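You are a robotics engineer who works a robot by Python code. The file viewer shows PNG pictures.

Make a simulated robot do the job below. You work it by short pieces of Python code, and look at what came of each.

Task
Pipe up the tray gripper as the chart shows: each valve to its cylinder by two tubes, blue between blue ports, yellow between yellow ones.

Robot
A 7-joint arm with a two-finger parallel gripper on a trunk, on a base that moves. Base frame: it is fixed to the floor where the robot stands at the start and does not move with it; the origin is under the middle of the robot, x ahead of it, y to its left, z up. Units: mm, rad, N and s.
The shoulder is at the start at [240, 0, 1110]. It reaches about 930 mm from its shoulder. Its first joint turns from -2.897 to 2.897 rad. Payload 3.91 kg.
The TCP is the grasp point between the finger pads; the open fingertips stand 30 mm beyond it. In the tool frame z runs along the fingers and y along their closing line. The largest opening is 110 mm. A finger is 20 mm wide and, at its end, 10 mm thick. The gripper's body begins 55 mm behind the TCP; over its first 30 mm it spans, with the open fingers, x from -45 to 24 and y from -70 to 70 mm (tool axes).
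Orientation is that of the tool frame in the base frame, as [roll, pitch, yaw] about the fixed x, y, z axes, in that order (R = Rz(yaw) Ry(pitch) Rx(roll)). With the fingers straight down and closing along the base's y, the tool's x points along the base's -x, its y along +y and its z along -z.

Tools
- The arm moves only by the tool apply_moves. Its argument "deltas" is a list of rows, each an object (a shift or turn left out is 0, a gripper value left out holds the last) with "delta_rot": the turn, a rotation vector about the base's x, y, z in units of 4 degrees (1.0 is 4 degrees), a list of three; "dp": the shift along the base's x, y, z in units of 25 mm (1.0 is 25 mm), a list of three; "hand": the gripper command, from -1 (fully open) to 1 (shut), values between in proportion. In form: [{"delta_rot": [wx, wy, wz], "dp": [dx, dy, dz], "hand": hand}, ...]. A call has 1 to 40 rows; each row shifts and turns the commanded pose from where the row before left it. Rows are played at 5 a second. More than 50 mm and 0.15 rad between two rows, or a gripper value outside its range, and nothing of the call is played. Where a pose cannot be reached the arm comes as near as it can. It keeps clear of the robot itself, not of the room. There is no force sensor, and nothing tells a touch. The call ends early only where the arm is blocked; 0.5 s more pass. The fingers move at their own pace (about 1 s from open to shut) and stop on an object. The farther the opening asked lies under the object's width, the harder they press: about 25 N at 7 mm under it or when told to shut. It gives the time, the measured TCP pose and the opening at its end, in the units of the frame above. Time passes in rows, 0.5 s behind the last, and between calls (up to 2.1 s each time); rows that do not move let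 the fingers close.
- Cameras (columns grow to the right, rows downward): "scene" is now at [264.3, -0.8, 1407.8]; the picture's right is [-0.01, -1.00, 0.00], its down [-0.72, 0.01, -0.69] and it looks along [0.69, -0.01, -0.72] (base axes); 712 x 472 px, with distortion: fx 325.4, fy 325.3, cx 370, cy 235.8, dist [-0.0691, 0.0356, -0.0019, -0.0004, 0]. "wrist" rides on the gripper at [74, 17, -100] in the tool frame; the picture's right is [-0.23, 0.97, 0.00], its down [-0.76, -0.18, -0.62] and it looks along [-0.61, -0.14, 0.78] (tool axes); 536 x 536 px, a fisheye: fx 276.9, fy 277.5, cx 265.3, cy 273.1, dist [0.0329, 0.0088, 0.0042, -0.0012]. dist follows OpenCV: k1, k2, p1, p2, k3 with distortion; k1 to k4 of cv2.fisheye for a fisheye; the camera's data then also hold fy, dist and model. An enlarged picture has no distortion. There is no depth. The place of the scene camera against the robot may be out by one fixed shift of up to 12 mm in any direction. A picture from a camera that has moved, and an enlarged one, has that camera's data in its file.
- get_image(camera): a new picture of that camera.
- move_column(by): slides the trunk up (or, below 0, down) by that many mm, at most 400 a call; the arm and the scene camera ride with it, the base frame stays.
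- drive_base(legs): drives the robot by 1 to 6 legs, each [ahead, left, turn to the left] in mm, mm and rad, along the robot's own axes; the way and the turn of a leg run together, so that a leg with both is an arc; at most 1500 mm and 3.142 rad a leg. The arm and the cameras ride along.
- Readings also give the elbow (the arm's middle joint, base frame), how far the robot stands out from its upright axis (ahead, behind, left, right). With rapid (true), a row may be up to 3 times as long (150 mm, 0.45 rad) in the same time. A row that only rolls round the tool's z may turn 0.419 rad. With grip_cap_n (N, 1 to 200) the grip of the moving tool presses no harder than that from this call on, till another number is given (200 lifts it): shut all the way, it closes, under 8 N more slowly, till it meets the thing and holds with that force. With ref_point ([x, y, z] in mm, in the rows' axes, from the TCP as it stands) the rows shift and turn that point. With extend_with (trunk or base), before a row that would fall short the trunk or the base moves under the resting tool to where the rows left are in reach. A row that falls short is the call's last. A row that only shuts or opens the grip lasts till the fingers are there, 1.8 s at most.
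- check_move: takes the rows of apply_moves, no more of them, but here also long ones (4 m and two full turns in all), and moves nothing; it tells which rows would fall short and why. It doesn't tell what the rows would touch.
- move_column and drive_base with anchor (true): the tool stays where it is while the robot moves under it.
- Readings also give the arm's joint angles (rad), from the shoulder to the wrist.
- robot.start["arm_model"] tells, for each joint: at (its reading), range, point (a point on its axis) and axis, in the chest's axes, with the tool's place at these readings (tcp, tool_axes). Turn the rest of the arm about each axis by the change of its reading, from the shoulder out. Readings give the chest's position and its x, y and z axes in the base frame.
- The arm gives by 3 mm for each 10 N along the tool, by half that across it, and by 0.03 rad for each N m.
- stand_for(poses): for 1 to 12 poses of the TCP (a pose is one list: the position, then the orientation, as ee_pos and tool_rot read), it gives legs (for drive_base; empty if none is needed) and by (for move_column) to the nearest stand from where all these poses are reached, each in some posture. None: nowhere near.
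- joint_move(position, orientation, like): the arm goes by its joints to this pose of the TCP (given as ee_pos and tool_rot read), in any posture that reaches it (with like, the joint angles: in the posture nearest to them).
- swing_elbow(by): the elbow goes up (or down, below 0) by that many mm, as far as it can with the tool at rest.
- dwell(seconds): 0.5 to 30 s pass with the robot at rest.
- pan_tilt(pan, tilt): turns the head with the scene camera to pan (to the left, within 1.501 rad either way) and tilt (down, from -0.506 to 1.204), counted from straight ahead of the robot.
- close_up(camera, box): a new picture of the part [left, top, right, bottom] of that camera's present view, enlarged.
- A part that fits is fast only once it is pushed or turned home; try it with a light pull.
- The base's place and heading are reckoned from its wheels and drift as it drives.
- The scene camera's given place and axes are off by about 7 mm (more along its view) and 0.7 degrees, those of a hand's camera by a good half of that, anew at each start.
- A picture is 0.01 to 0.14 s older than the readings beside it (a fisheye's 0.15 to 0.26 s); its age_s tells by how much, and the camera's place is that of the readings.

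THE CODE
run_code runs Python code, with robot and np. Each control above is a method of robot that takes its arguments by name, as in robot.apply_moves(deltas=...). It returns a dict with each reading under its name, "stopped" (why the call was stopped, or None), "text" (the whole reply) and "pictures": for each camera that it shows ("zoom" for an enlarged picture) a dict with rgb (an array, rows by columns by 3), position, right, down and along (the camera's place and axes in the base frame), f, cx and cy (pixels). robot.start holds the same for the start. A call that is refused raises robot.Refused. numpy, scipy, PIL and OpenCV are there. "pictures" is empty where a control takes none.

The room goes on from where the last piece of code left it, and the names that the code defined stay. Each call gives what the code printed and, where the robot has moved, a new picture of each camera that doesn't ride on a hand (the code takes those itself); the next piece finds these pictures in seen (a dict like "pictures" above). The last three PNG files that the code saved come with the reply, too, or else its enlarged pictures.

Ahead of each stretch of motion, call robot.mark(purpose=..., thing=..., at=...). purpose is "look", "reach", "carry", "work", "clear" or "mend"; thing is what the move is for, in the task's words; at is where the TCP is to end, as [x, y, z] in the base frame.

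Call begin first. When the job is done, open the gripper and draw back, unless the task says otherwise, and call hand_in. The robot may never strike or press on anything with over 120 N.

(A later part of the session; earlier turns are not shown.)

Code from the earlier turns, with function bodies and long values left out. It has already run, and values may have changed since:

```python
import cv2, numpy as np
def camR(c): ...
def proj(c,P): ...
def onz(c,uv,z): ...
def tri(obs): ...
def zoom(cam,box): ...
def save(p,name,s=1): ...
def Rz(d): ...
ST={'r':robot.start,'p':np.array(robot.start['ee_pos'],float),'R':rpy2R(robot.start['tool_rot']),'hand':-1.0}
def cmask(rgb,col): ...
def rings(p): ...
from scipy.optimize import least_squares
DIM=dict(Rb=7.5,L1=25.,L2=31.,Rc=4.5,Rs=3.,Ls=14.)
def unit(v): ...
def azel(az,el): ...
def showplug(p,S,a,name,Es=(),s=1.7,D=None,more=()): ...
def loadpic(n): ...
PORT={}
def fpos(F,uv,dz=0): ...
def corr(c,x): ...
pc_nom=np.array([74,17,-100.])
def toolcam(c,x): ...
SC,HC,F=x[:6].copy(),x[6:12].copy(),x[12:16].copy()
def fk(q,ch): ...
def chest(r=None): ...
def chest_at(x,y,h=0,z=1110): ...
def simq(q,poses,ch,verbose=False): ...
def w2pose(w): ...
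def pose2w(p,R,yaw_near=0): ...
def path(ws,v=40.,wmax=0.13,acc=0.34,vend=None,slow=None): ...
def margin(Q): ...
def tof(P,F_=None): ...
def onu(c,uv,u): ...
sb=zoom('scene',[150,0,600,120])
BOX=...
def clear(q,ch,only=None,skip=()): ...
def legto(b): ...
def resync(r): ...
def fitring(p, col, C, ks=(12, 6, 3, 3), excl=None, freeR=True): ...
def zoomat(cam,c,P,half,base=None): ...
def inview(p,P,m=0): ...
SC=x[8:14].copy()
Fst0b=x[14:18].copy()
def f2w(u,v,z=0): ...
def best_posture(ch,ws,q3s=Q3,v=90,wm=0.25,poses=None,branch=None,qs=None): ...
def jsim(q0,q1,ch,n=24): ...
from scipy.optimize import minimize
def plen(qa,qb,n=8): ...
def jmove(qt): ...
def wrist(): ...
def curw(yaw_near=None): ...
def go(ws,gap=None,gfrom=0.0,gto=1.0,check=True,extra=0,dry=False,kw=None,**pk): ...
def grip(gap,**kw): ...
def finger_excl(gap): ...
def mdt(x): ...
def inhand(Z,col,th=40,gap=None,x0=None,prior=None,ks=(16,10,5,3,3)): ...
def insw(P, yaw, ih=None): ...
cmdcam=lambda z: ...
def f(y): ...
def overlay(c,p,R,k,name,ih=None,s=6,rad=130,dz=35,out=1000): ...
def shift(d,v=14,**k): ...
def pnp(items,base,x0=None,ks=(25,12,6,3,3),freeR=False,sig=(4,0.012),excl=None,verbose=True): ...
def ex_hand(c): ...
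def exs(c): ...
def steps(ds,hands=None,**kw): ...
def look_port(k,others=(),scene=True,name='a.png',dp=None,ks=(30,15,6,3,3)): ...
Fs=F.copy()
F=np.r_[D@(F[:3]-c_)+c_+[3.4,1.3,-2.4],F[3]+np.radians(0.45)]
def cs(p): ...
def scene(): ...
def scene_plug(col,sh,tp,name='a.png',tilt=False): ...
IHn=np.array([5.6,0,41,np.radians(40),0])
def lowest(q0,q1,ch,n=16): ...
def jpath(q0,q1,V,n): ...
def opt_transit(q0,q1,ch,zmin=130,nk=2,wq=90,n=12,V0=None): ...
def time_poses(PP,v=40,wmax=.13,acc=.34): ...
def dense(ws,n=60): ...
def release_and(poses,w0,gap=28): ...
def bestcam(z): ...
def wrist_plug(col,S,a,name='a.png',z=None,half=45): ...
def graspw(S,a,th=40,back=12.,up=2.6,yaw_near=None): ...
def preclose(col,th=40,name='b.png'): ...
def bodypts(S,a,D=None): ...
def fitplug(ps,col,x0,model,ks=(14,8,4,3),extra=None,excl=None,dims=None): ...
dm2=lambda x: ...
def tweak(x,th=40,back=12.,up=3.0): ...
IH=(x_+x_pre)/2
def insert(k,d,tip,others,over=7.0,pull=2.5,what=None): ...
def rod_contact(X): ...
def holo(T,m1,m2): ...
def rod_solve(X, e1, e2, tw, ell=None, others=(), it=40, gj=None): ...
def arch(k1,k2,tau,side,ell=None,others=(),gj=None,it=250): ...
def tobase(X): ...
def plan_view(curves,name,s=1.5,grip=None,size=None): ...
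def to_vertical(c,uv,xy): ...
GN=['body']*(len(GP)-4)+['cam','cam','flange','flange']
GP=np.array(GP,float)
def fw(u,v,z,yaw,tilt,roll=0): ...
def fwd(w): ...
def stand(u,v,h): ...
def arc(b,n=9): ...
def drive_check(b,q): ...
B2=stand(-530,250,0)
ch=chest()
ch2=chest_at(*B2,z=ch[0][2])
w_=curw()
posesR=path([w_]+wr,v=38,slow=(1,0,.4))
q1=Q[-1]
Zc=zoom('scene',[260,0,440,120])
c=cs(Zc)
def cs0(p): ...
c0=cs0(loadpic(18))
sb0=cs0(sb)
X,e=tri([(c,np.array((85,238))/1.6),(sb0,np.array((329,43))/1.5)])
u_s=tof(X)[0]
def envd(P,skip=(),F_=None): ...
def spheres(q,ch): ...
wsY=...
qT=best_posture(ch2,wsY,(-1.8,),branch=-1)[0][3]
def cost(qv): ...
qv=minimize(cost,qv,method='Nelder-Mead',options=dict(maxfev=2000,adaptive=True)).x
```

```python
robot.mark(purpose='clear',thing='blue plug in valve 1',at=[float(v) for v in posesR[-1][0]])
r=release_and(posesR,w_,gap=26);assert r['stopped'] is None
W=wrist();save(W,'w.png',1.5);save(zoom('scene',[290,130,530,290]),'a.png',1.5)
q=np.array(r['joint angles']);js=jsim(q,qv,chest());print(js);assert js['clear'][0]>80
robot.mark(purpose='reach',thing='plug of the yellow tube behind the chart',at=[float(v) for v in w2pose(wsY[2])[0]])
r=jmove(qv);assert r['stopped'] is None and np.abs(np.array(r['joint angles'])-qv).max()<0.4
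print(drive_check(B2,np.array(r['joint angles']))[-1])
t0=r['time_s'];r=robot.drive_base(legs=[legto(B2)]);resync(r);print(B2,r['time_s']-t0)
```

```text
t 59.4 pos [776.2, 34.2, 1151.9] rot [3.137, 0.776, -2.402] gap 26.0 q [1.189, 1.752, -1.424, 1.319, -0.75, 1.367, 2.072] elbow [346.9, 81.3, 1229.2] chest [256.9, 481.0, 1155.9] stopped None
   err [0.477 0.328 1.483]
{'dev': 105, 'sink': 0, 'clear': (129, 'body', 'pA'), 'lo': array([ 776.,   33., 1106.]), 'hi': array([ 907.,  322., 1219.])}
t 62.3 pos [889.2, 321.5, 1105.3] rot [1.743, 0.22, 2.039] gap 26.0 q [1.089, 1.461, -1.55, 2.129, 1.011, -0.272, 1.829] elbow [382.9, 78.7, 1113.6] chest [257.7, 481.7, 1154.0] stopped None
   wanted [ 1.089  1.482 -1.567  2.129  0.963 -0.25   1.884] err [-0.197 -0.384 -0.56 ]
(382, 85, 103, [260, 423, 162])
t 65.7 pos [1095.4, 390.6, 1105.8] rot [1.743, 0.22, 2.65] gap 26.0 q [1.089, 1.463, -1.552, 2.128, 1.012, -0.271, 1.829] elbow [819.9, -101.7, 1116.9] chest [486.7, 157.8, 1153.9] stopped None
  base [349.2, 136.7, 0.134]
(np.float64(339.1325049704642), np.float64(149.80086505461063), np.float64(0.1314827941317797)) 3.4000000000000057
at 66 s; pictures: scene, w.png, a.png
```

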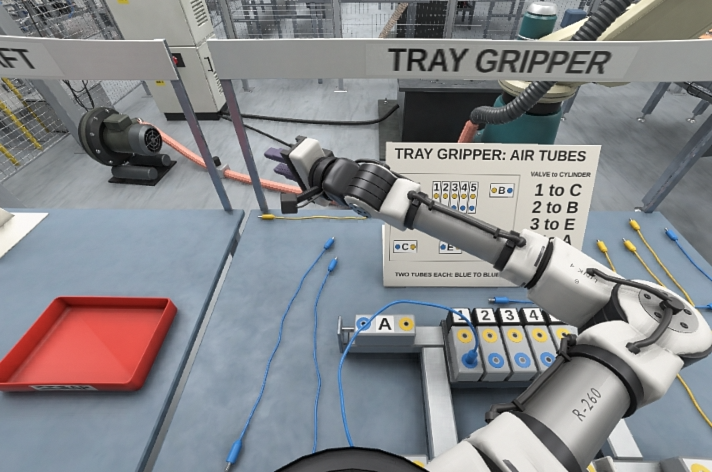

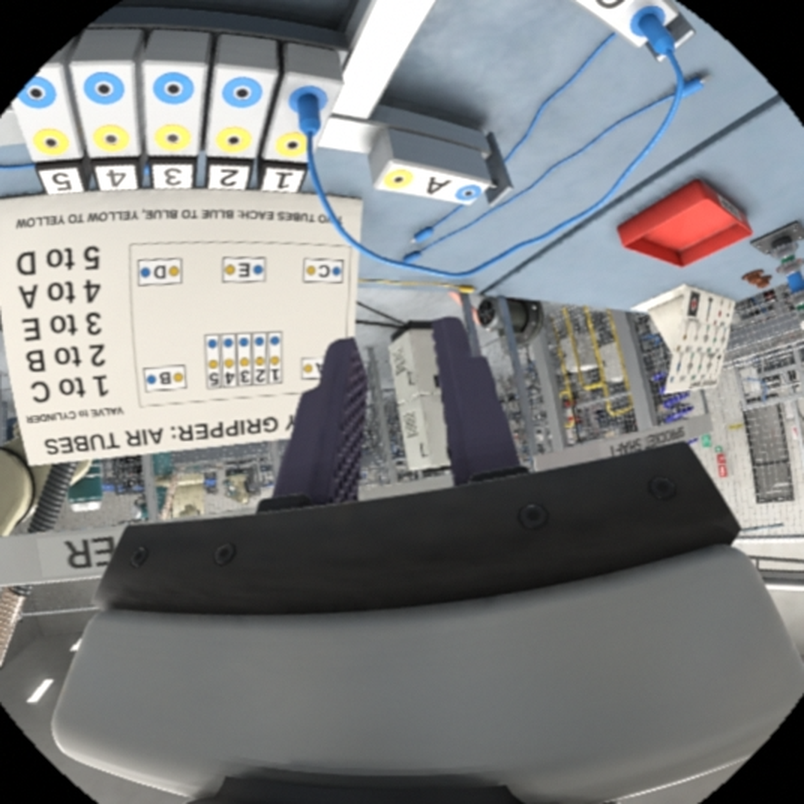

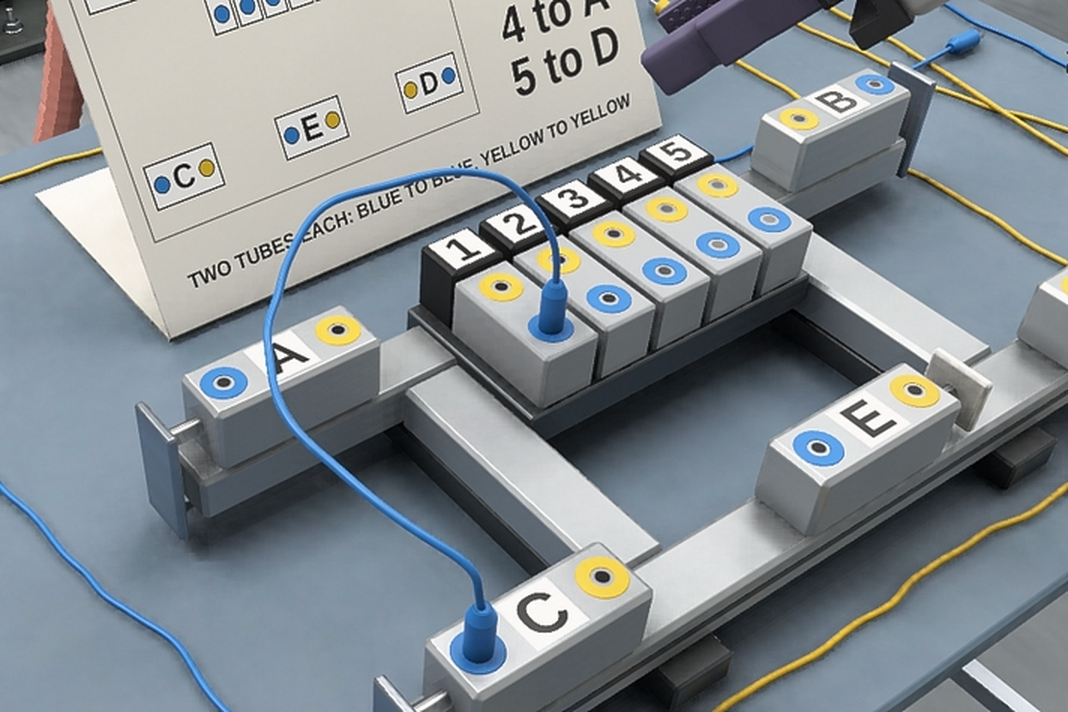

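```python
def relocalize(spots=((-20,0),(22,216),(22,-216),(-189,216),(-189,0),(-189,-216))):
    global F,Fs
    S_=scene();c=corr(S_,SC);obs_=[]
    for uv in spots:
        P=fpos(Fs,uv)
        if not inview(c,P,5): continue
        z=zoomat('scene',c,P,42);cz=corr(z,SC)
        for col,e,cn in rings(z):
            f=fitring(cz,col,onz(cz,e[0],Fs[2]),ks=(4,3,3))
            if f and f[2]>0.7 and abs(f[1]-12.35)<0.5: obs_.append((col,f[0][:2]))
    best=None
    for col,P in obs_:
        for k in PORT:
            if k[1]!=col or np.linalg.norm(fpos(Fs,PORT[k])[:2]-P)>60: continue
            Fg=Fs.copy();Fg[:2]+=P-fpos(Fs,PORT[k])[:2]
            for it in range(2):
                m=[(min([k_ for k_ in PORT if k_[1]==c_],key=lambda k_:np.linalg.norm(fpos(Fg,PORT[k_])[:2]-P_)),P_) for c_,P_ in obs_]
                o=least_squares(lambda x:np.r_[np.concatenate([fpos([x[0],x[1],0,x[2]],PORT[k_])[:2]-P_ for k_,P_ in m]),(x[2]-Fs[3])*5],[Fg[0],Fg[1],Fg[3]],loss='soft_l1');Fg[[0,1,3]]=o.x
            sc_=o.cost+0.01*np.linalg.norm(Fg[:2]-Fs[:2])
            if best is None or sc_<best[0]: best=(sc_,Fg.copy(),[k_ for k_,_ in m],np.abs(o.fun).max())
    print('rings',best[2],'worst %.2f'%best[3],'moved',best[1]-Fs)
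    Fs=best[1];F=Fs.copy();F[:3]+=Rz(np.degrees(ST['r']['robot x, y, heading'][2]))@[0,3,-1.5];ST['off']=np.zeros(3)
    x,y,h=ST['r']['robot x, y, heading'];print('robot in frame coordinates',tof([x,y,0])[:2].round(),round(np.degrees(h-F[3]),1))
relocalize();ZP=F[2]-86.5;print(ZP)
Sg,ag=scene_plug('y',(262,216.5),(257,216.5))
```

```text
rings ['3b', '2b', '4y', '3y', '2y', '1y', 'Ay'] worst 0.06 moved [-0.434 -5.293  0.    -0.01 ]
robot in frame coordinates [-519.  231.] 1.1
853.6037816074006
plug [1207.553  533.934  853.604] az 96.4 el 0.0 e 0.62 frame [379. 528. -86.]
at 66 s; pictures: a.png
```

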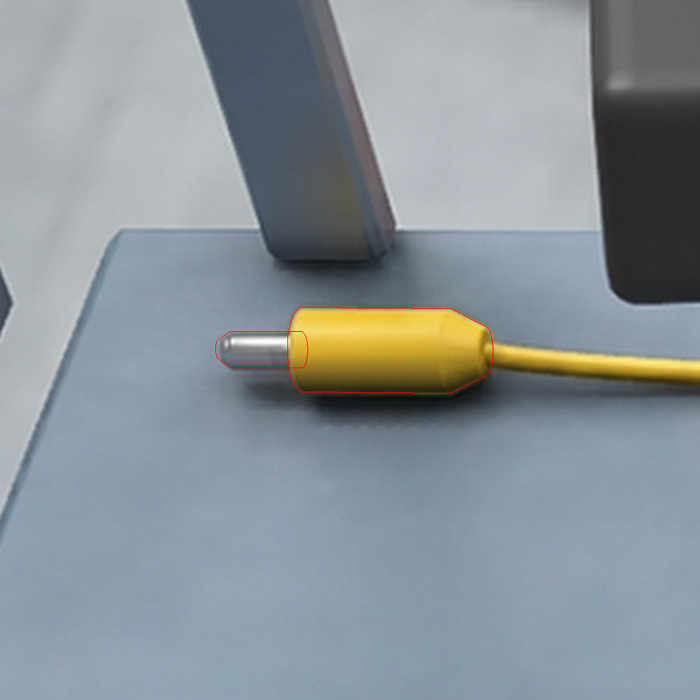

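```python
Z=zoomat('scene',cs(scene()),Sg,39);c=cs(Z);cc=proj(c,Sg-8*ag)
for uv in[(275,260),(385,260),(396,235),(120,229),(500,231)]:
    px=cc+(np.array(uv)-350)*260/700;print(uv,tof(onz(c,px,ZP-6.9)).round(1))
print(tof(Sg),tof(Sg-30*ag))
ch=chest();q=np.array(ST['r']['joint angles'])
T=tof(Sg-12*ag)
wsY=[fw(305,508,5,-90,-45),fw(T[0]-8,T[1]-2,-45,-90,-45),fw(T[0],T[1],-83,-90,-45),fw(368,510,-45,-90,-45),fw(322,545,40,-90,-45),fw(285,620,150,-85,-42),fw(180,680,200,-65,-35)]
for t in best_posture(ch,wsY,(-2.0,-1.9,-1.8,-1.6),branch=-1,v=30): print('m %.2f'%t[1],t[2],t[3].round(2),t[4].round(2),jsim(q,t[3],ch))
```

```text
(275, 260) [408.5 541.4 -93.4]
(385, 260) [408.6 522.7 -93.4]
(396, 235) [414.9 522.3 -93.4]
(120, 229) [416.2 569.7 -93.4]
(500, 231) [416.1 504.8 -93.4]
[378.778 528.166 -86.5  ] [378.703 498.167 -86.5  ]
m 0.39 (24, 'fore', 'chart') [ 0.53  1.67 -1.8   1.4   2.37 -0.83  2.12] [ 0.09  1.98 -1.66  1.2   2.47 -1.26  2.2 ] {'dev': 40, 'sink': 6, 'clear': (48, 'wrist', 'chart'), 'lo': array([1096.,  390.,  960.]), 'hi': array([1147.,  484., 1105.])}
m 0.26 (26, 'fore', 'chart') [ 0.5   1.75 -1.9   1.4   2.53 -0.78  2.03] [ 0.08  2.05 -1.77  1.2   2.59 -1.22  2.13] {'dev': 42, 'sink': 13, 'clear': (49, 'wrist', 'chart'), 'lo': array([1096.,  390.,  954.]), 'hi': array([1140.,  484., 1105.])}
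m 0.61 (21, 'fore', 'chart') [ 0.55  1.5  -1.6   1.4   2.09 -0.96  2.25] [ 0.09  1.84 -1.45  1.2   2.24 -1.36  2.3 ] {'dev': 45, 'sink': 0, 'clear': (46, 'fore', 'chart'), 'lo': array([1096.,  390.,  966.]), 'hi': array([1160.,  484., 1105.])}
m 0.12 (30, 'fore', 'chart') [ 0.47  1.82 -2.    1.4   2.7  -0.74  1.93] [ 0.06  2.12 -1.89  1.2   2.73 -1.18  2.06] {'dev': 47, 'sink': 21, 'clear': (49, 'wrist', 'chart'), 'lo': array([1096.,  390.,  945.]), 'hi': array([1139.,  484., 1105.])}
at 66 s; pictures: 225_zoom.png
```

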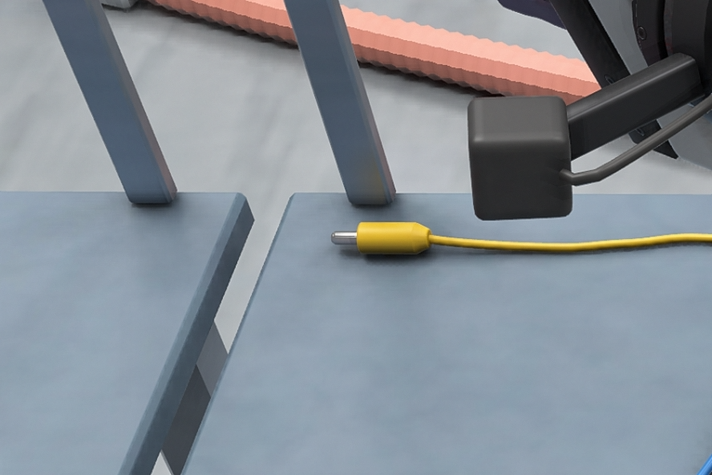

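```python
BOX['post1']=[408,428,521,543,-92,500];BOX['table'][1]=416
qT=best_posture(ch,wsY,(-1.93,),branch=-1,v=30)[0][3]
r=jmove(qT);ST['yaw']=wsY[0][3];assert r['stopped'] is None
wg=graspw(Sg,ag,th=45)
r=go([fw(355,512,-30,-90,-45),wg+[-4,0,27,0,0,0]],v=30)
Sg,ag=wrist_plug('y',Sg,ag,half=50)
save(zoomat('scene',cs(scene()),f2w(300,260,130),70),'b.png',1.5)
```

```text
t 68.2 pos [1139.9, 484.8, 966.3] rot [-3.134, -0.787, 1.683] gap 26.0 q [0.506, 1.719, -1.869, 1.389, 2.491, -0.803, 2.047] elbow [929.3, 69.6, 1200.0] chest [486.9, 157.6, 1153.7] stopped None
   wanted [ 0.494  1.769 -1.93   1.402  2.581 -0.765  2.   ] err [0.871 0.448 0.118]
rows 6 | sim err 0.0 marg [2.36 0.45 0.69 0.92 0.37 1.07 0.96] clear 27 ('cam', 'post1') | every row is in reach
t 69.8 pos [1208.3, 501.3, 902.3] rot [3.138, -0.789, 1.683] gap 26.0 q [0.312, 1.51, -1.81, 0.939, 2.429, -0.958, 1.881] elbow [944.2, 139.7, 1125.6] chest [485.8, 158.4, 1155.6] stopped None
   err [ 1.05   0.373 -1.528] [ 0.221 -0.121 -0.107]
plug [1203.044  533.291  853.604] az 97.3 e 0.12 | free fit [1203.035  533.299  853.523] az 97.3 el -0.1 e 0.12
at 70 s; pictures: scene, a.png, b.png
```

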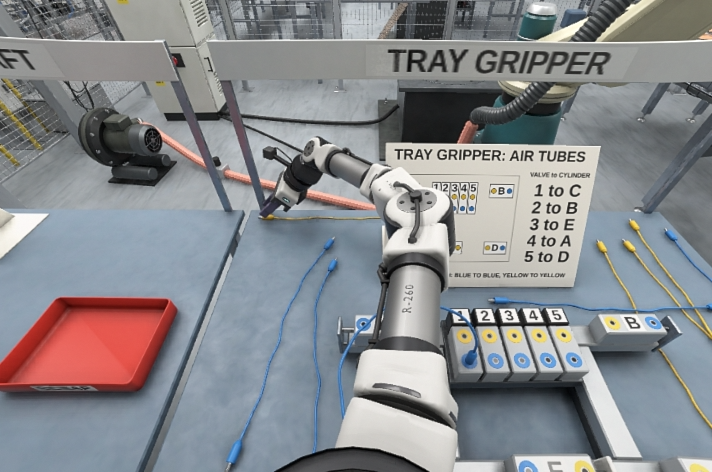

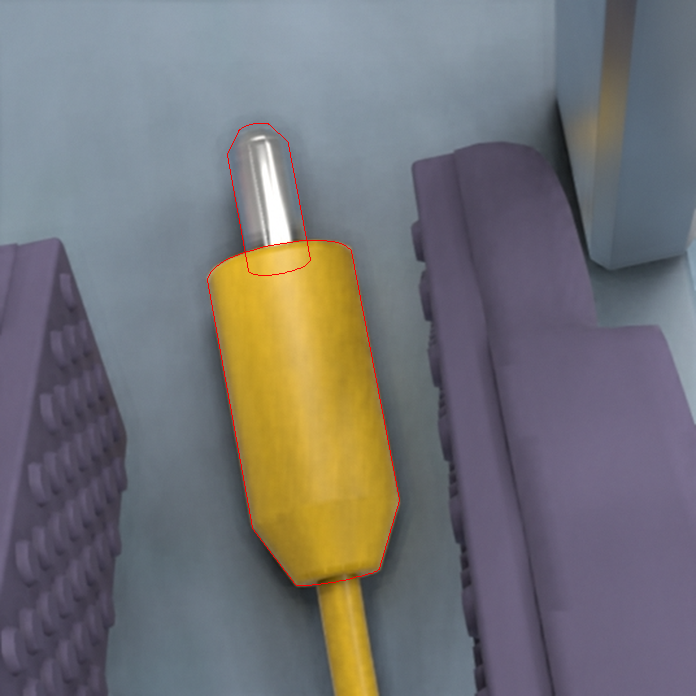

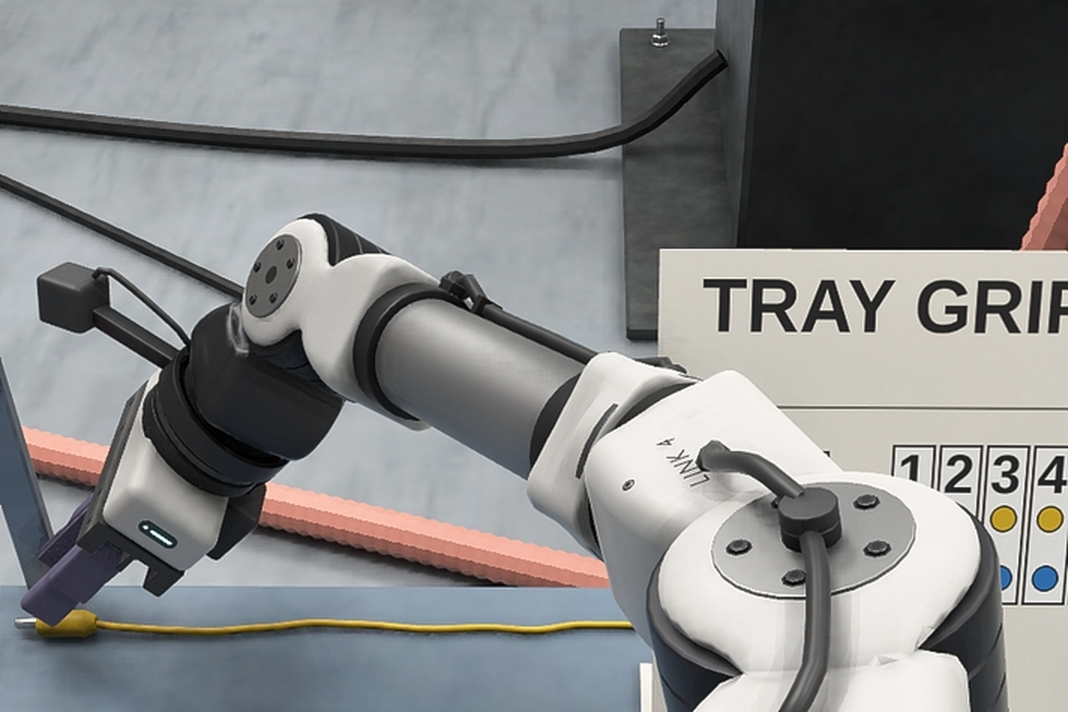

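```python
def near_plug(col,S,a,name='a.png',half=52):
    # the plug's pose against the tool, carried into commanded coordinates
    Z=zoomat('wrist',cmdcam(wrist()),S-10*a,half);c=cmdcam(Z);gap=ST['r']['finger_gap'];ex=lambda p:finger_excl(gap)(toolcam(p,HC))
    m=cmask(Z['rgb'],col);wpx=c['f']*DIM['Rb']/np.linalg.norm(S-c['position']);k=int(wpx*1.1)|1
    m=cv2.morphologyEx(m,cv2.MORPH_OPEN,cv2.getStructuringElement(cv2.MORPH_ELLIPSE,(k,k)));n,lab,st,cen=cv2.connectedComponentsWithStats(m)
    az=np.arctan2(a[1],a[0]);el=np.arcsin(a[2])
    if n>1:
        i=1+np.argmin(np.linalg.norm(cen[1:]-proj(c,S-14*a),axis=1));S=onz(c,cen[i],(S-14*a)[2])+14*a
        yy,xx=np.nonzero(lab==i);P=onz(c,np.c_[xx,yy][::7],S[2])[:,:2];e=np.linalg.svd(P-P.mean(0),full_matrices=False)[2][0];e*=np.sign(e@a[:2])
        if abs(np.cross(e,unit(a[:2])))<0.7: az=np.arctan2(e[1],e[0]);S=S-14*a+14*azel(az,el)
    x,Es,e=fitplug([c],col,[*S,az,el],lambda x:(x[:3],azel(x[3],x[4])),ks=(20,12,6,3,3),excl=ex,extra=lambda x:np.array([(x[4]-el)/.1,(x[2]-S[2])/6]))
    S,a=x[:3],azel(x[3],x[4]);print('plug',S,'az %.1f el %.1f e %.2f n %d'%(*np.degrees(x[3:]),e,len(Es[0])),'frame',tof(S).round())
    if name: showplug(c,S,a,name,s=1.3)
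    return S,a
def take(col,S,a,th=40,up=2.9,back=12.,close=True):
    wg=graspw(S,a,th,back,up);wg[2]+=-back*a[2]
    go([wg],v=14,check=False)
    x=preclose(col,th=th+np.degrees(np.arcsin(a[2])),name='a.png');S_,a_=mdt(x);u_=(S_-[0,0,30])@np.array([-np.cos(x[3]),0,np.sin(x[3])]);want=up+10*(np.cos(np.radians(th))-np.cos(np.radians(40)))
    if u_-want>1.5 or abs((S_-[0,0,30])@a_-back)>2.5 or abs((S_-18*a_)[1])>3:
        steps([tweak(x,th,back,want)]);x=preclose(col,th=np.degrees(x[3]),name='a.png')
    if close: return close_on(col,x)
    return x
def preclose(col,th=40,name='b.png'):
    Z=zoom('wrist',[210,180,320,290]);t=np.radians(th)
    x,E,c=inhand(Z,col,th=th,ks=(30,18,10,5,3,3),prior=lambda x:np.array([(x[3]-t)/np.radians(2)]));showplug(c,*mdt(x),name,s=1.3);return x
def close_on(col,xp):
    global IH
    grip(0);Zh=zoom('wrist',[210,180,320,290]);x0=xp.copy();x0[1]=-0.3;x0[4]=-0.005
    x,E,c=inhand(Zh,col,x0=x0,ks=(12,6,3,3),prior=lambda x:np.array([(x[3]-xp[3])/np.radians(1),(np.linalg.norm(x[:3]-pc_nom)-np.linalg.norm(xp[:3]-pc_nom))/.3]));showplug(c,*mdt(x),'b.png',s=1.3);IH=x;return x
Sg,ag=near_plug('y',Sg,ag)
x=take('y',Sg,ag,th=45)
```

```text
plug [1202.67   532.853  854.417] az 97.3 el -0.0 e 0.12 n 282 frame [374. 528. -86.]
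t 71.1 pos [1206.6, 499.4, 877.6] rot [3.14, -0.791, 1.701] gap 26.3 q [0.295, 1.459, -1.798, 0.89, 2.414, -0.972, 1.833] elbow [941.6, 148.0, 1106.1] chest [485.6, 158.3, 1155.7] stopped None
   err [-0.296 -0.51  -0.342] [ 0.327 -0.023  0.085]
in hand: shoulder [ 5.559  0.432 41.168] angle 44.55 side -0.47 | tips 11.9 behind shoulder, axis 3.9 below tips, y at grip 0.58 e 0.25 304
t 71.5 pos [1206.6, 499.3, 877.6] rot [3.14, -0.791, 1.702] gap 26.3 q [0.295, 1.459, -1.798, 0.89, 2.414, -0.972, 1.831] elbow [941.6, 148.0, 1106.1] chest [485.5, 158.3, 1155.7] stopped None
   err [-0.891 -0.532  1.221] [ 0.327 -0.022  0.142]
in hand: shoulder [ 5.517  0.683 41.036] angle 44.77 side 0.03 | tips 11.7 behind shoulder, axis 3.9 below tips, y at grip 0.67 e 0.27 303
t 72.3 pos [1207.5, 499.8, 878.4] rot [3.139, -0.788, 1.702] gap 12.6 q [0.295, 1.459, -1.798, 0.888, 2.412, -0.974, 1.833] elbow [944.2, 148.6, 1110.2] chest [485.5, 158.2, 1155.7] stopped None
in hand: shoulder [ 6.185 -0.466 41.259] angle 44.66 side -0.72 | tips 12.4 behind shoulder, axis 3.5 below tips, y at grip -0.24 e 0.66 177
at 72 s; pictures: scene, a.png, b.png
```

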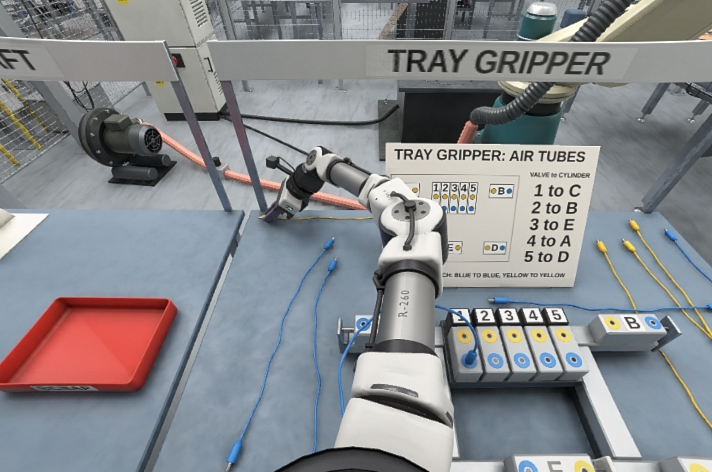

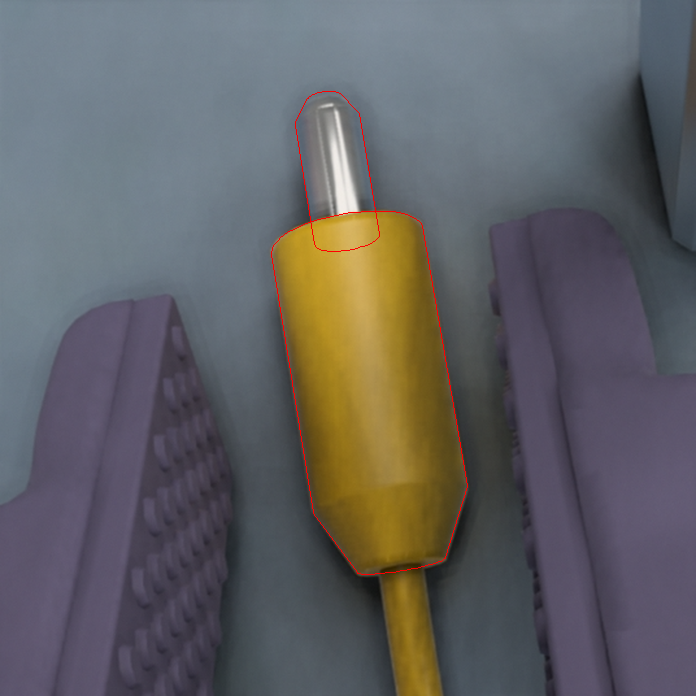

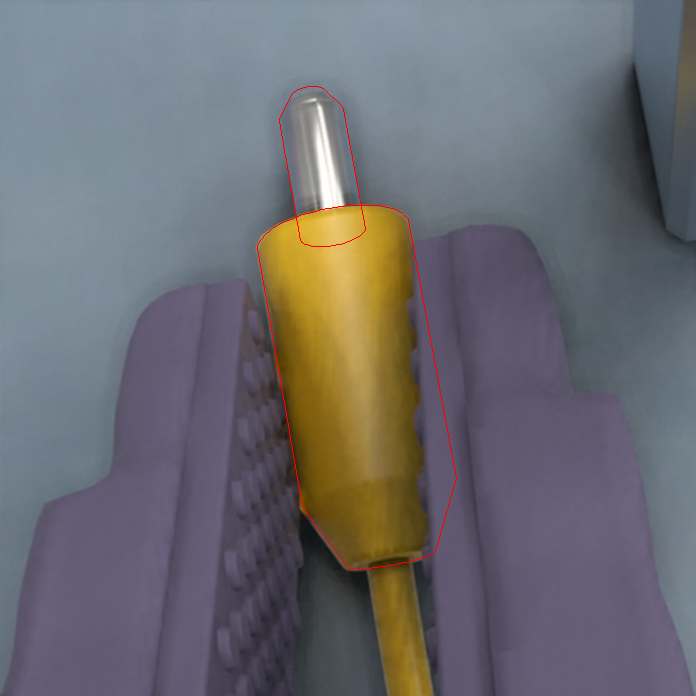

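```python
IH[3]=np.radians(44.8);IH[:3]=[5.9,-0.45,41.2]
def insf(k,dz,yaw,du=0,dv=0,ih=None): return insw(f2w(PORT[k][0]+du,PORT[k][1]+dv,dz),yaw+np.degrees(F[3]),ih)
ws1=[fw(366,512,-45,-90,-45),fw(322,545,40,-90,-45),fw(280,620,170,-82,-45),fw(245,690,295,-68,-45)]
Q,ps_=go(ws1,dry=True,v=36);q1=Q[-1];print(q1.round(2))
for su,sv,h in[(-745,150,0),(-745,200,-5),(-760,250,-10)]:
    B3=stand(su,sv,h);ch3=chest_at(*B3,z=chest()[0][2]);w3=pose2w(*fk(q1,ch3)[:2],-60);print(su,sv,h,fwd(w3),drive_check(B3,q1)[::4])
    ws2=[w3,fw(45,490,240,-5,-5),fw(65,310,160,75,32),insf('Ay',95,118,8,15),insf('Ay',0,125)]
    for t in best_posture(ch3,ws2,qs=[q1]): print('  Ay m %.2f'%t[1],t[2],t[4].round(2))
    ws3=[fw(180,440,20,238,-50),fw(185,448,-83,238,-50),fw(180,400,50,220,-40),fw(150,200,150,140,0),insf('4y',110,40,45,30,IHn),insf('4y',0,20,ih=IHn)]
    for t in best_posture(ch3,ws3)[:2]: print('  4y m %.2f'%t[1],t[2],t[3].round(2),t[4].round(2))
```

```text
rows 16 | sim err 0.0 marg [2.45 0.2  0.76 0.63 0.31 0.52 0.8 ] clear 25 ('fore', 'chart') | every row is in reach
[-0.09  1.96 -1.61  0.67  2.55 -1.49  2.07]
-745 150 0 [ 26.9 591.  294.7 -69.1 -45.   -0. ] [(388, 71, 50, [244, 687, 295]), (498, 185, 163, [136, 639, 295]), (611, 300, 260, [27, 591, 295])]
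  4y m 0.21 (49, 'flange', 'pA') [-0.71  1.97  2.3   1.33  1.94  1.05 -1.85] [-0.31  2.04  1.96  2.03  1.95  1.36  0.99]
  4y m 0.11 (49, 'flange', 'pA') [-0.85  1.73  1.9   1.33  2.24  1.29 -1.7 ] [-0.36  1.93  1.87  2.03  2.01  1.46  1.04]
-745 200 -5 [ 62.4 572.  294.7 -74.1 -45.   -0. ] [(388, 71, 50, [244, 687, 295]), (483, 181, 152, [155, 627, 295]), (583, 286, 249, [62, 572, 295])]
  4y m 0.37 (49, 'flange', 'pA') [ 0.22  1.98 -2.3   1.36 -0.01  0.3  -1.1 ] [ 1.35  2.16 -2.11  1.97 -0.72  0.24  2.64]
  4y m 0.37 (49, 'flange', 'pA') [ 0.37  1.73 -1.9   1.36 -1.02  0.44 -0.4 ] [ 1.35  2.16 -2.12  1.97 -0.71  0.24  2.64]
-760 250 -10 [ 76.8 550.2 294.7 -79.1 -45.   -0. ] [(388, 71, 50, [244, 687, 295]), (476, 182, 147, [164, 615, 295]), (570, 287, 243, [77, 550, 295])]
  4y m 0.32 (49, 'flange', 'pA') [ 0.16  1.95 -2.3   1.29  0.02  0.37 -1.16] [ 1.22  2.14 -2.16  1.85 -0.48  0.29  2.39]
  4y m 0.31 (49, 'flange', 'pA') [ 0.3   1.72 -1.9   1.29 -0.89  0.49 -0.56] [ 1.22  2.15 -2.17  1.85 -0.44  0.28  2.35]
at 72 s; pictures: scene
```

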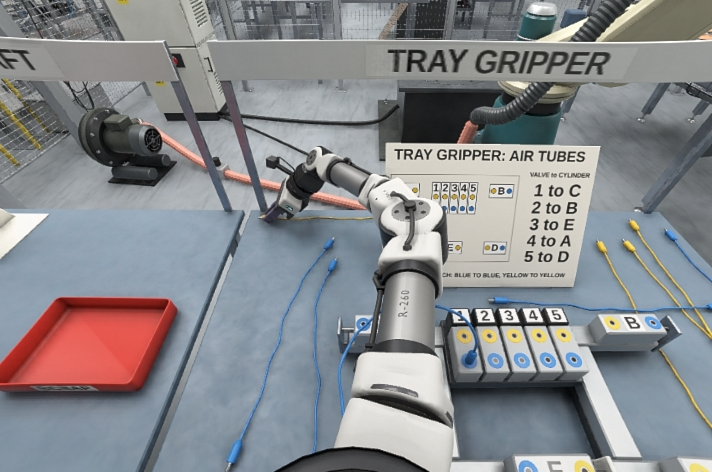

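```python
def trace(q0,ws,ch,step=2,v=60,wm=.2):
    P=path(ws,v=v,wmax=wm,acc=5);Q,E=simq(q0,P,ch)
    for i in list(range(0,len(P)-1,step))+[len(P)-1]: print('  ',fwd(pose2w(*P[i],ws[-1][3])).round().astype(int)[:5],Q[i].round(2),round(E[i]),tof(fk(Q[i],ch)[2][3]).round().astype(int))
B3=stand(-745,220,-8);ch3=chest_at(*B3,z=chest()[0][2]);w3=pose2w(*fk(q1,ch3)[:2],-60)
ws2=[w3,fw(45,450,215,-10,0),fw(65,300,150,70,35),insf('Ay',95,112,8,15),insf('Ay',0,120)]
trace(q1,ws2,ch3)
```

```text
[ 73 539 284 291 -39] [-0.22  1.96 -1.66  0.46  2.5  -1.69  1.91] 0 [-180  249  349]
   [ 61 514 261 -51 -26] [-0.38  1.97 -1.86  0.26  2.41 -1.87  1.55] 29 [-192  301  345]
   [ 52 487 239 -33 -13] [-0.27  2.04 -1.9   0.57  2.32 -1.87  1.32] 0 [-191  263  368]
   [ 46 456 219 -14  -2] [-0.08  2.14 -1.87  0.98  2.23 -1.68  1.11] 0 [-199  202  400]
   [ 46 424 201   6   8] [ 0.14  2.15 -1.72  1.32  2.05 -1.5   0.9 ] 0 [-208  135  407]
   [ 54 389 186  25  18] [ 0.37  2.12 -1.61  1.56  1.94 -1.28  0.61] 0 [-225   66  402]
   [ 63 351 170  46  26] [ 0.58  1.98 -1.51  1.68  1.9  -1.13  0.19] 0 [-240   -4  362]
   [ 66 308 153  66  34] [ 0.71  1.77 -1.42  1.65  1.98 -1.14 -0.35] 0 [-251  -53  293]
   [ 54 256 138  88  40] [ 0.75  1.6  -1.34  1.5   2.13 -1.36 -0.9 ] 0 [-257  -70  234]
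   [ 34 198 114 109  45] [ 0.71  1.52 -1.32  1.27  2.23 -1.69 -1.36] 0 [-248  -62  206]
   [ 24 176  12 120  45] [ 0.68  1.4  -1.41  1.18  2.13 -1.77 -1.65] 0 [-243  -50  159]
at 72 s; pictures: none, as the robot has not moved
```

```python
def mid2(): return [fw(40,480,205,-45,-28),fw(45,385,175,15,8),fw(60,290,150,75,35),insf('Ay',95,112,8,15),insf('Ay',26,120)]
o=best_posture(ch3,[w3]+mid2(),qs=[q1]);print(o);assert o
robot.mark(purpose='carry',thing='yellow tube from behind the chart to the yellow port of cylinder A',at=[float(v) for v in w2pose(insf('Ay',0,120))[0]])
r=go(ws1,v=34,slow=(1,0,.5))
save(zoom('scene',[120,60,480,300]),'a.png',1.6)
```

```text
[(np.float64(0.5948953260475983), np.float64(0.1948953260475983), (93, 'elbow', 'E'), array([-0.092,  1.963, -1.612,  0.667,  2.555, -1.486,  2.069]), array([ 0.678,  1.407, -1.353,  1.181,  2.125, -1.812, -1.604]))]
rows 17 | sim err 0.0 marg [2.45 0.2  0.76 0.63 0.31 0.52 0.8 ] clear 25 ('fore', 'chart') | every row is in reach
t 76.1 pos [1066.3, 661.4, 1255.9] rot [-3.136, -0.785, 2.064] gap 12.6 q [-0.096, 1.901, -1.422, 0.665, 2.363, -1.529, 2.126] elbow [906.5, 281.7, 1275.0] chest [485.1, 158.5, 1154.1] stopped None
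   err [-0.064  0.54  -0.417] [-0.128  0.189 -0.048]
at 76 s; pictures: scene, a.png
```

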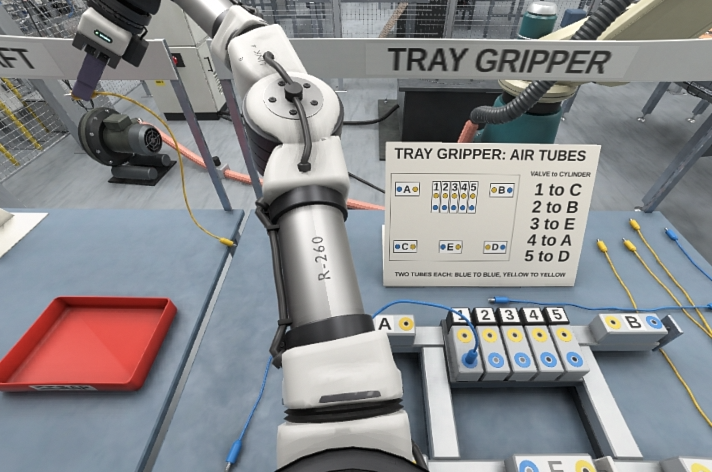

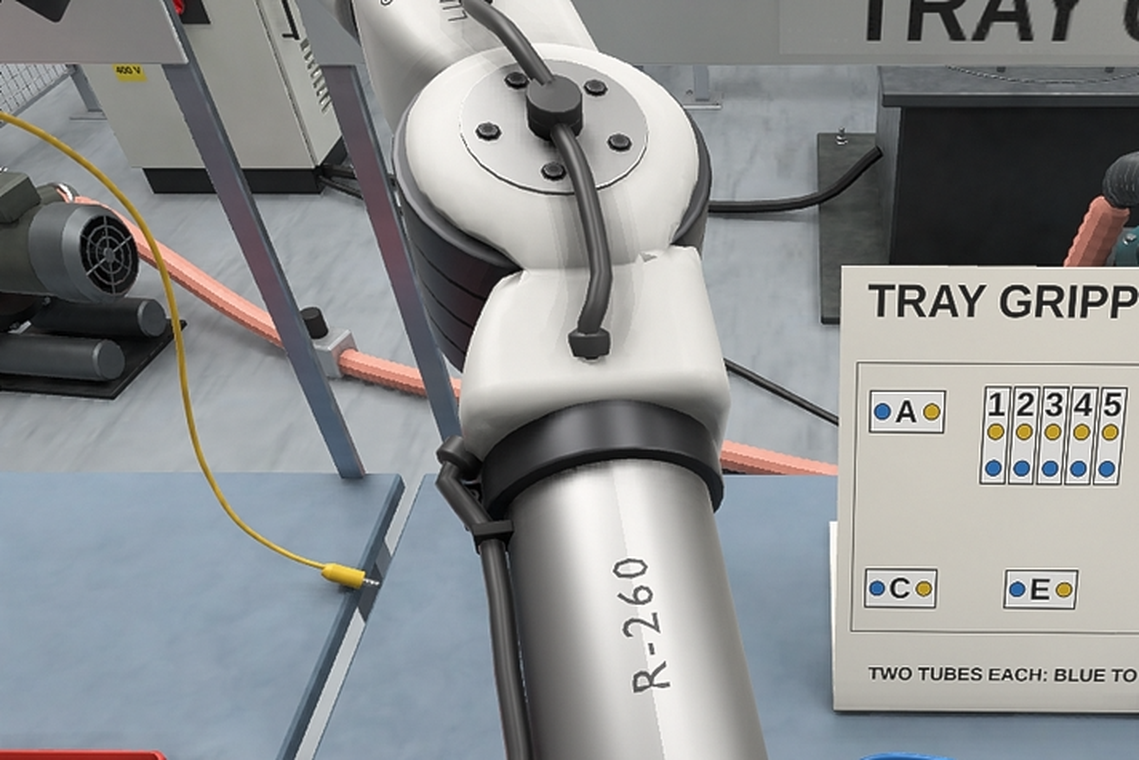

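```python
Z=zoom('scene',[60,60,300,280]);save(Z,'a.png',1.6)
W=wrist();save(W,'w.png',1.7)
c=cs(scene());Zp=zoomat('scene',c,onz(c,(228,242),ZP),39);save(Zp,'b.png',1.5)
for z_ in(ZP,ZP+50,ZP+100): print(tof(onz(c,(228,242),z_)).round())
```

```text
[287. 593. -86.]
[241. 563. -36.]
[195. 532.  13.]
at 79 s; pictures: a.png, w.png, b.png
```

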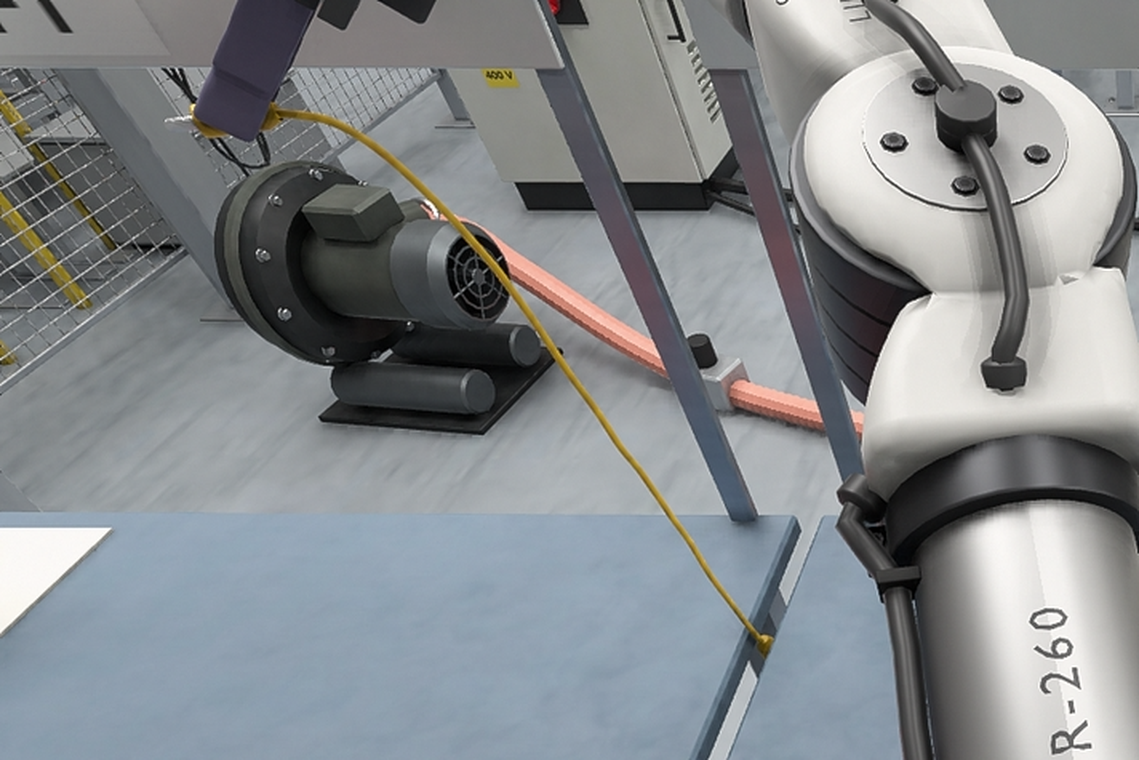

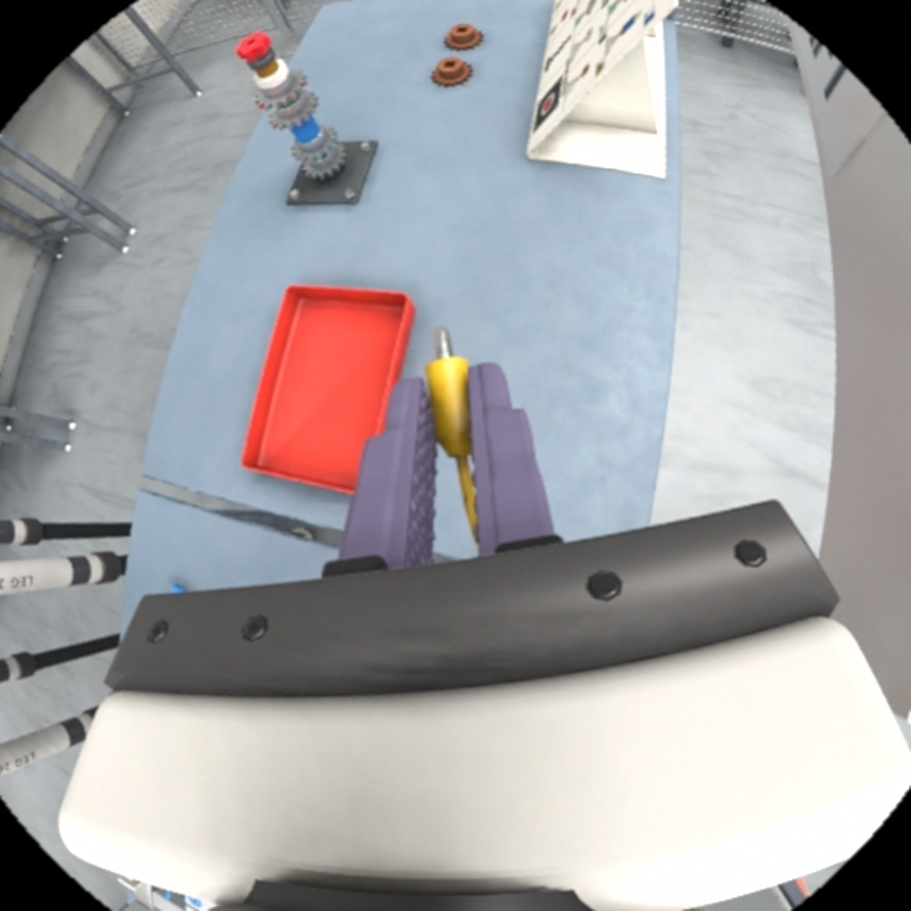

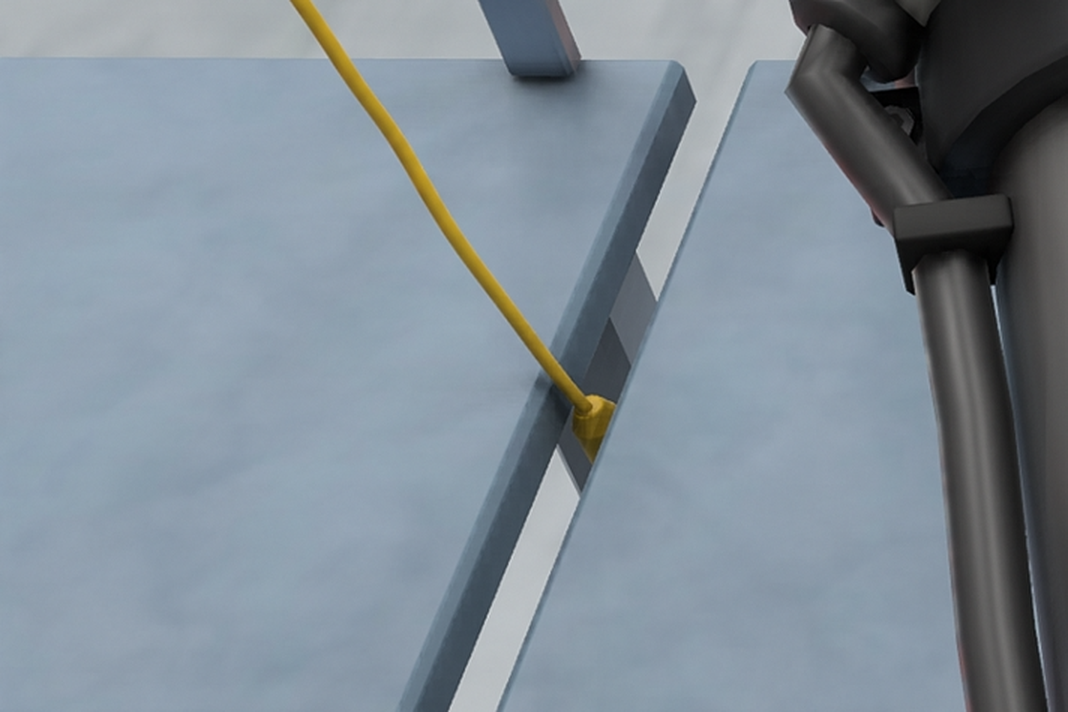

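```python
wsM=[fw(228,668,378,-68,-48),fw(175,598,360,-66,-48),fw(150,578,245,-60,-42)]
robot.mark(purpose='mend',thing="yellow tube's free plug out of the gap between the tables",at=[float(v) for v in w2pose(wsM[-1])[0]])
r=go(wsM,v=20,acc=.2)
save(zoom('scene',[120,120,400,340]),'a.png',1.6)
```

```text
rows 20 | sim err 0.1 marg [2.46 0.16 1.14 0.43 0.37 0.35 0.72] clear 49 ('wrist', 'post1') | every row is in reach
t 83.5 pos [986.4, 540.9, 1207.7] rot [-3.141, -0.73, 2.205] gap 12.6 q [0.358, 1.721, -1.192, 1.447, 2.25, -1.489, 2.3] elbow [938.2, 127.6, 1218.1] chest [486.1, 157.7, 1152.8] stopped None
   err [-0.141 -0.386  0.302] [-0.155 -0.083 -0.173]
at 84 s; pictures: scene, a.png
```

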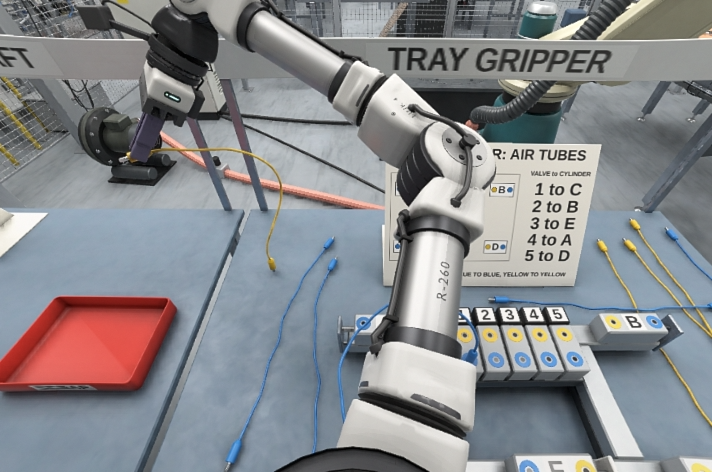

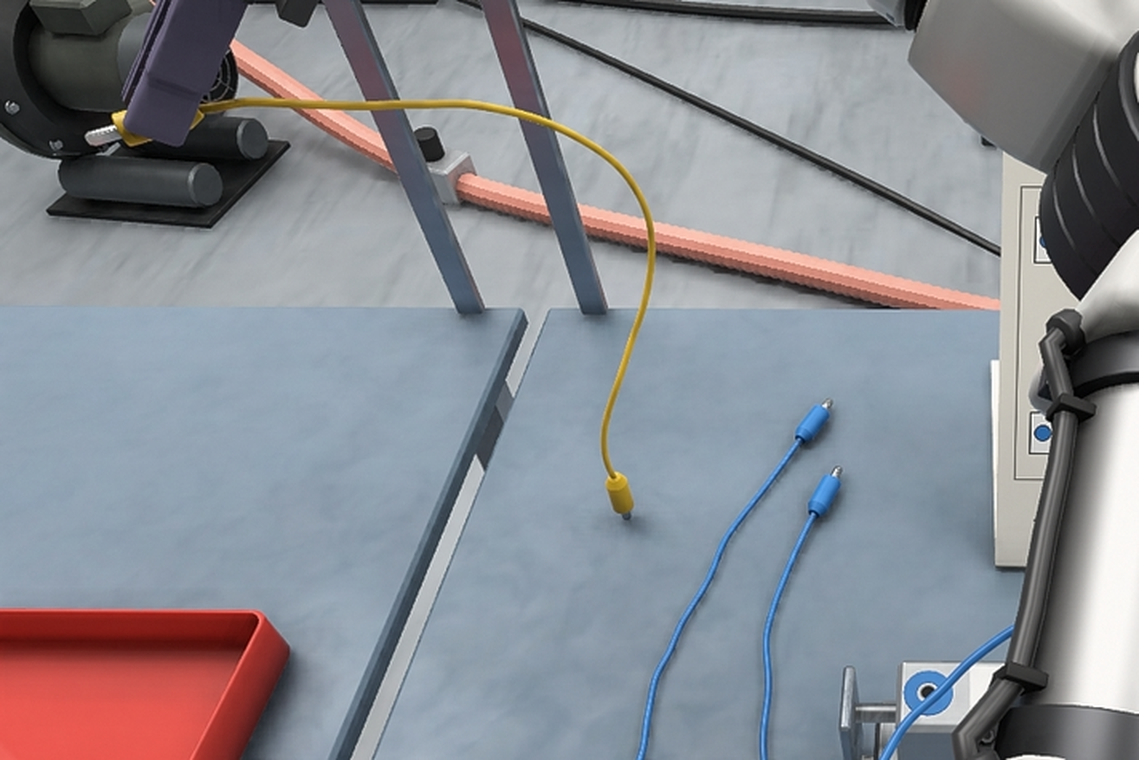

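```python
q=np.array(ST['r']['joint angles']);print(drive_check(B3,q)[::4])
robot.mark(purpose='carry',thing='yellow tube to the yellow port of cylinder A',at=[float(v) for v in w2pose(insf('Ay',0,120))[0]])
def drive(b):
    h0=ST['r']['robot x, y, heading'][2];r=robot.drive_base(legs=[legto(b)]);resync(r);ST['yaw']+=np.degrees(r['robot x, y, heading'][2]-h0);return r
r=drive(B3)
```

```text
[(388, 71, 127, [149, 575, 245]), (478, 177, 192, [62, 510, 245]), (572, 278, 204, [-31, 453, 245])]
t 85.7 pos [816.3, 401.2, 1208.4] rot [-3.141, -0.728, 2.052] gap 12.6 q [0.358, 1.721, -1.192, 1.447, 2.25, -1.489, 2.3] elbow [701.0, -3.0, 1221.9] chest [261.4, 98.0, 1152.5] stopped None
  base [118.7, 103.3, -0.02]
at 86 s; pictures: scene
```

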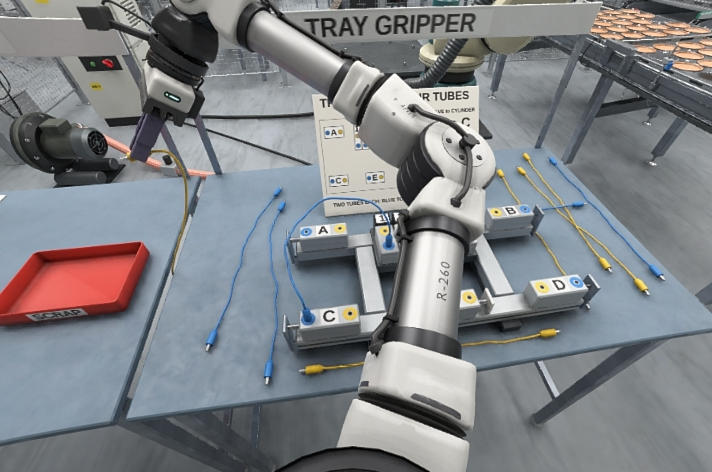

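```python
relocalize();print(fwd(curw()))
save(zoom('scene',[120,100,480,340]),'a.png',1.6)
Zh=zoom('wrist',[210,180,320,290]);x,E,c=inhand(Zh,'y',x0=IH,ks=(8,4,3,3));showplug(c,*mdt(IH),'b.png',s=1.3)
```

```text
rings ['Ab', 'Ay', 'Bb', 'By', 'Cy', 'Ey', 'Db', 'Dy'] worst 0.21 moved [ 0.686 -2.596  0.     0.001]
robot in frame coordinates [-753.  228.] -7.7
[-33.3 461.3 245.4 -69.  -41.7  -0. ]
in hand: shoulder [ 7.61  -0.003 38.122] angle 45.23 side -1.21 | tips 11.1 behind shoulder, axis 0.4 below tips, y at grip 0.38 e 0.63 174
at 86 s; pictures: a.png, b.png
```

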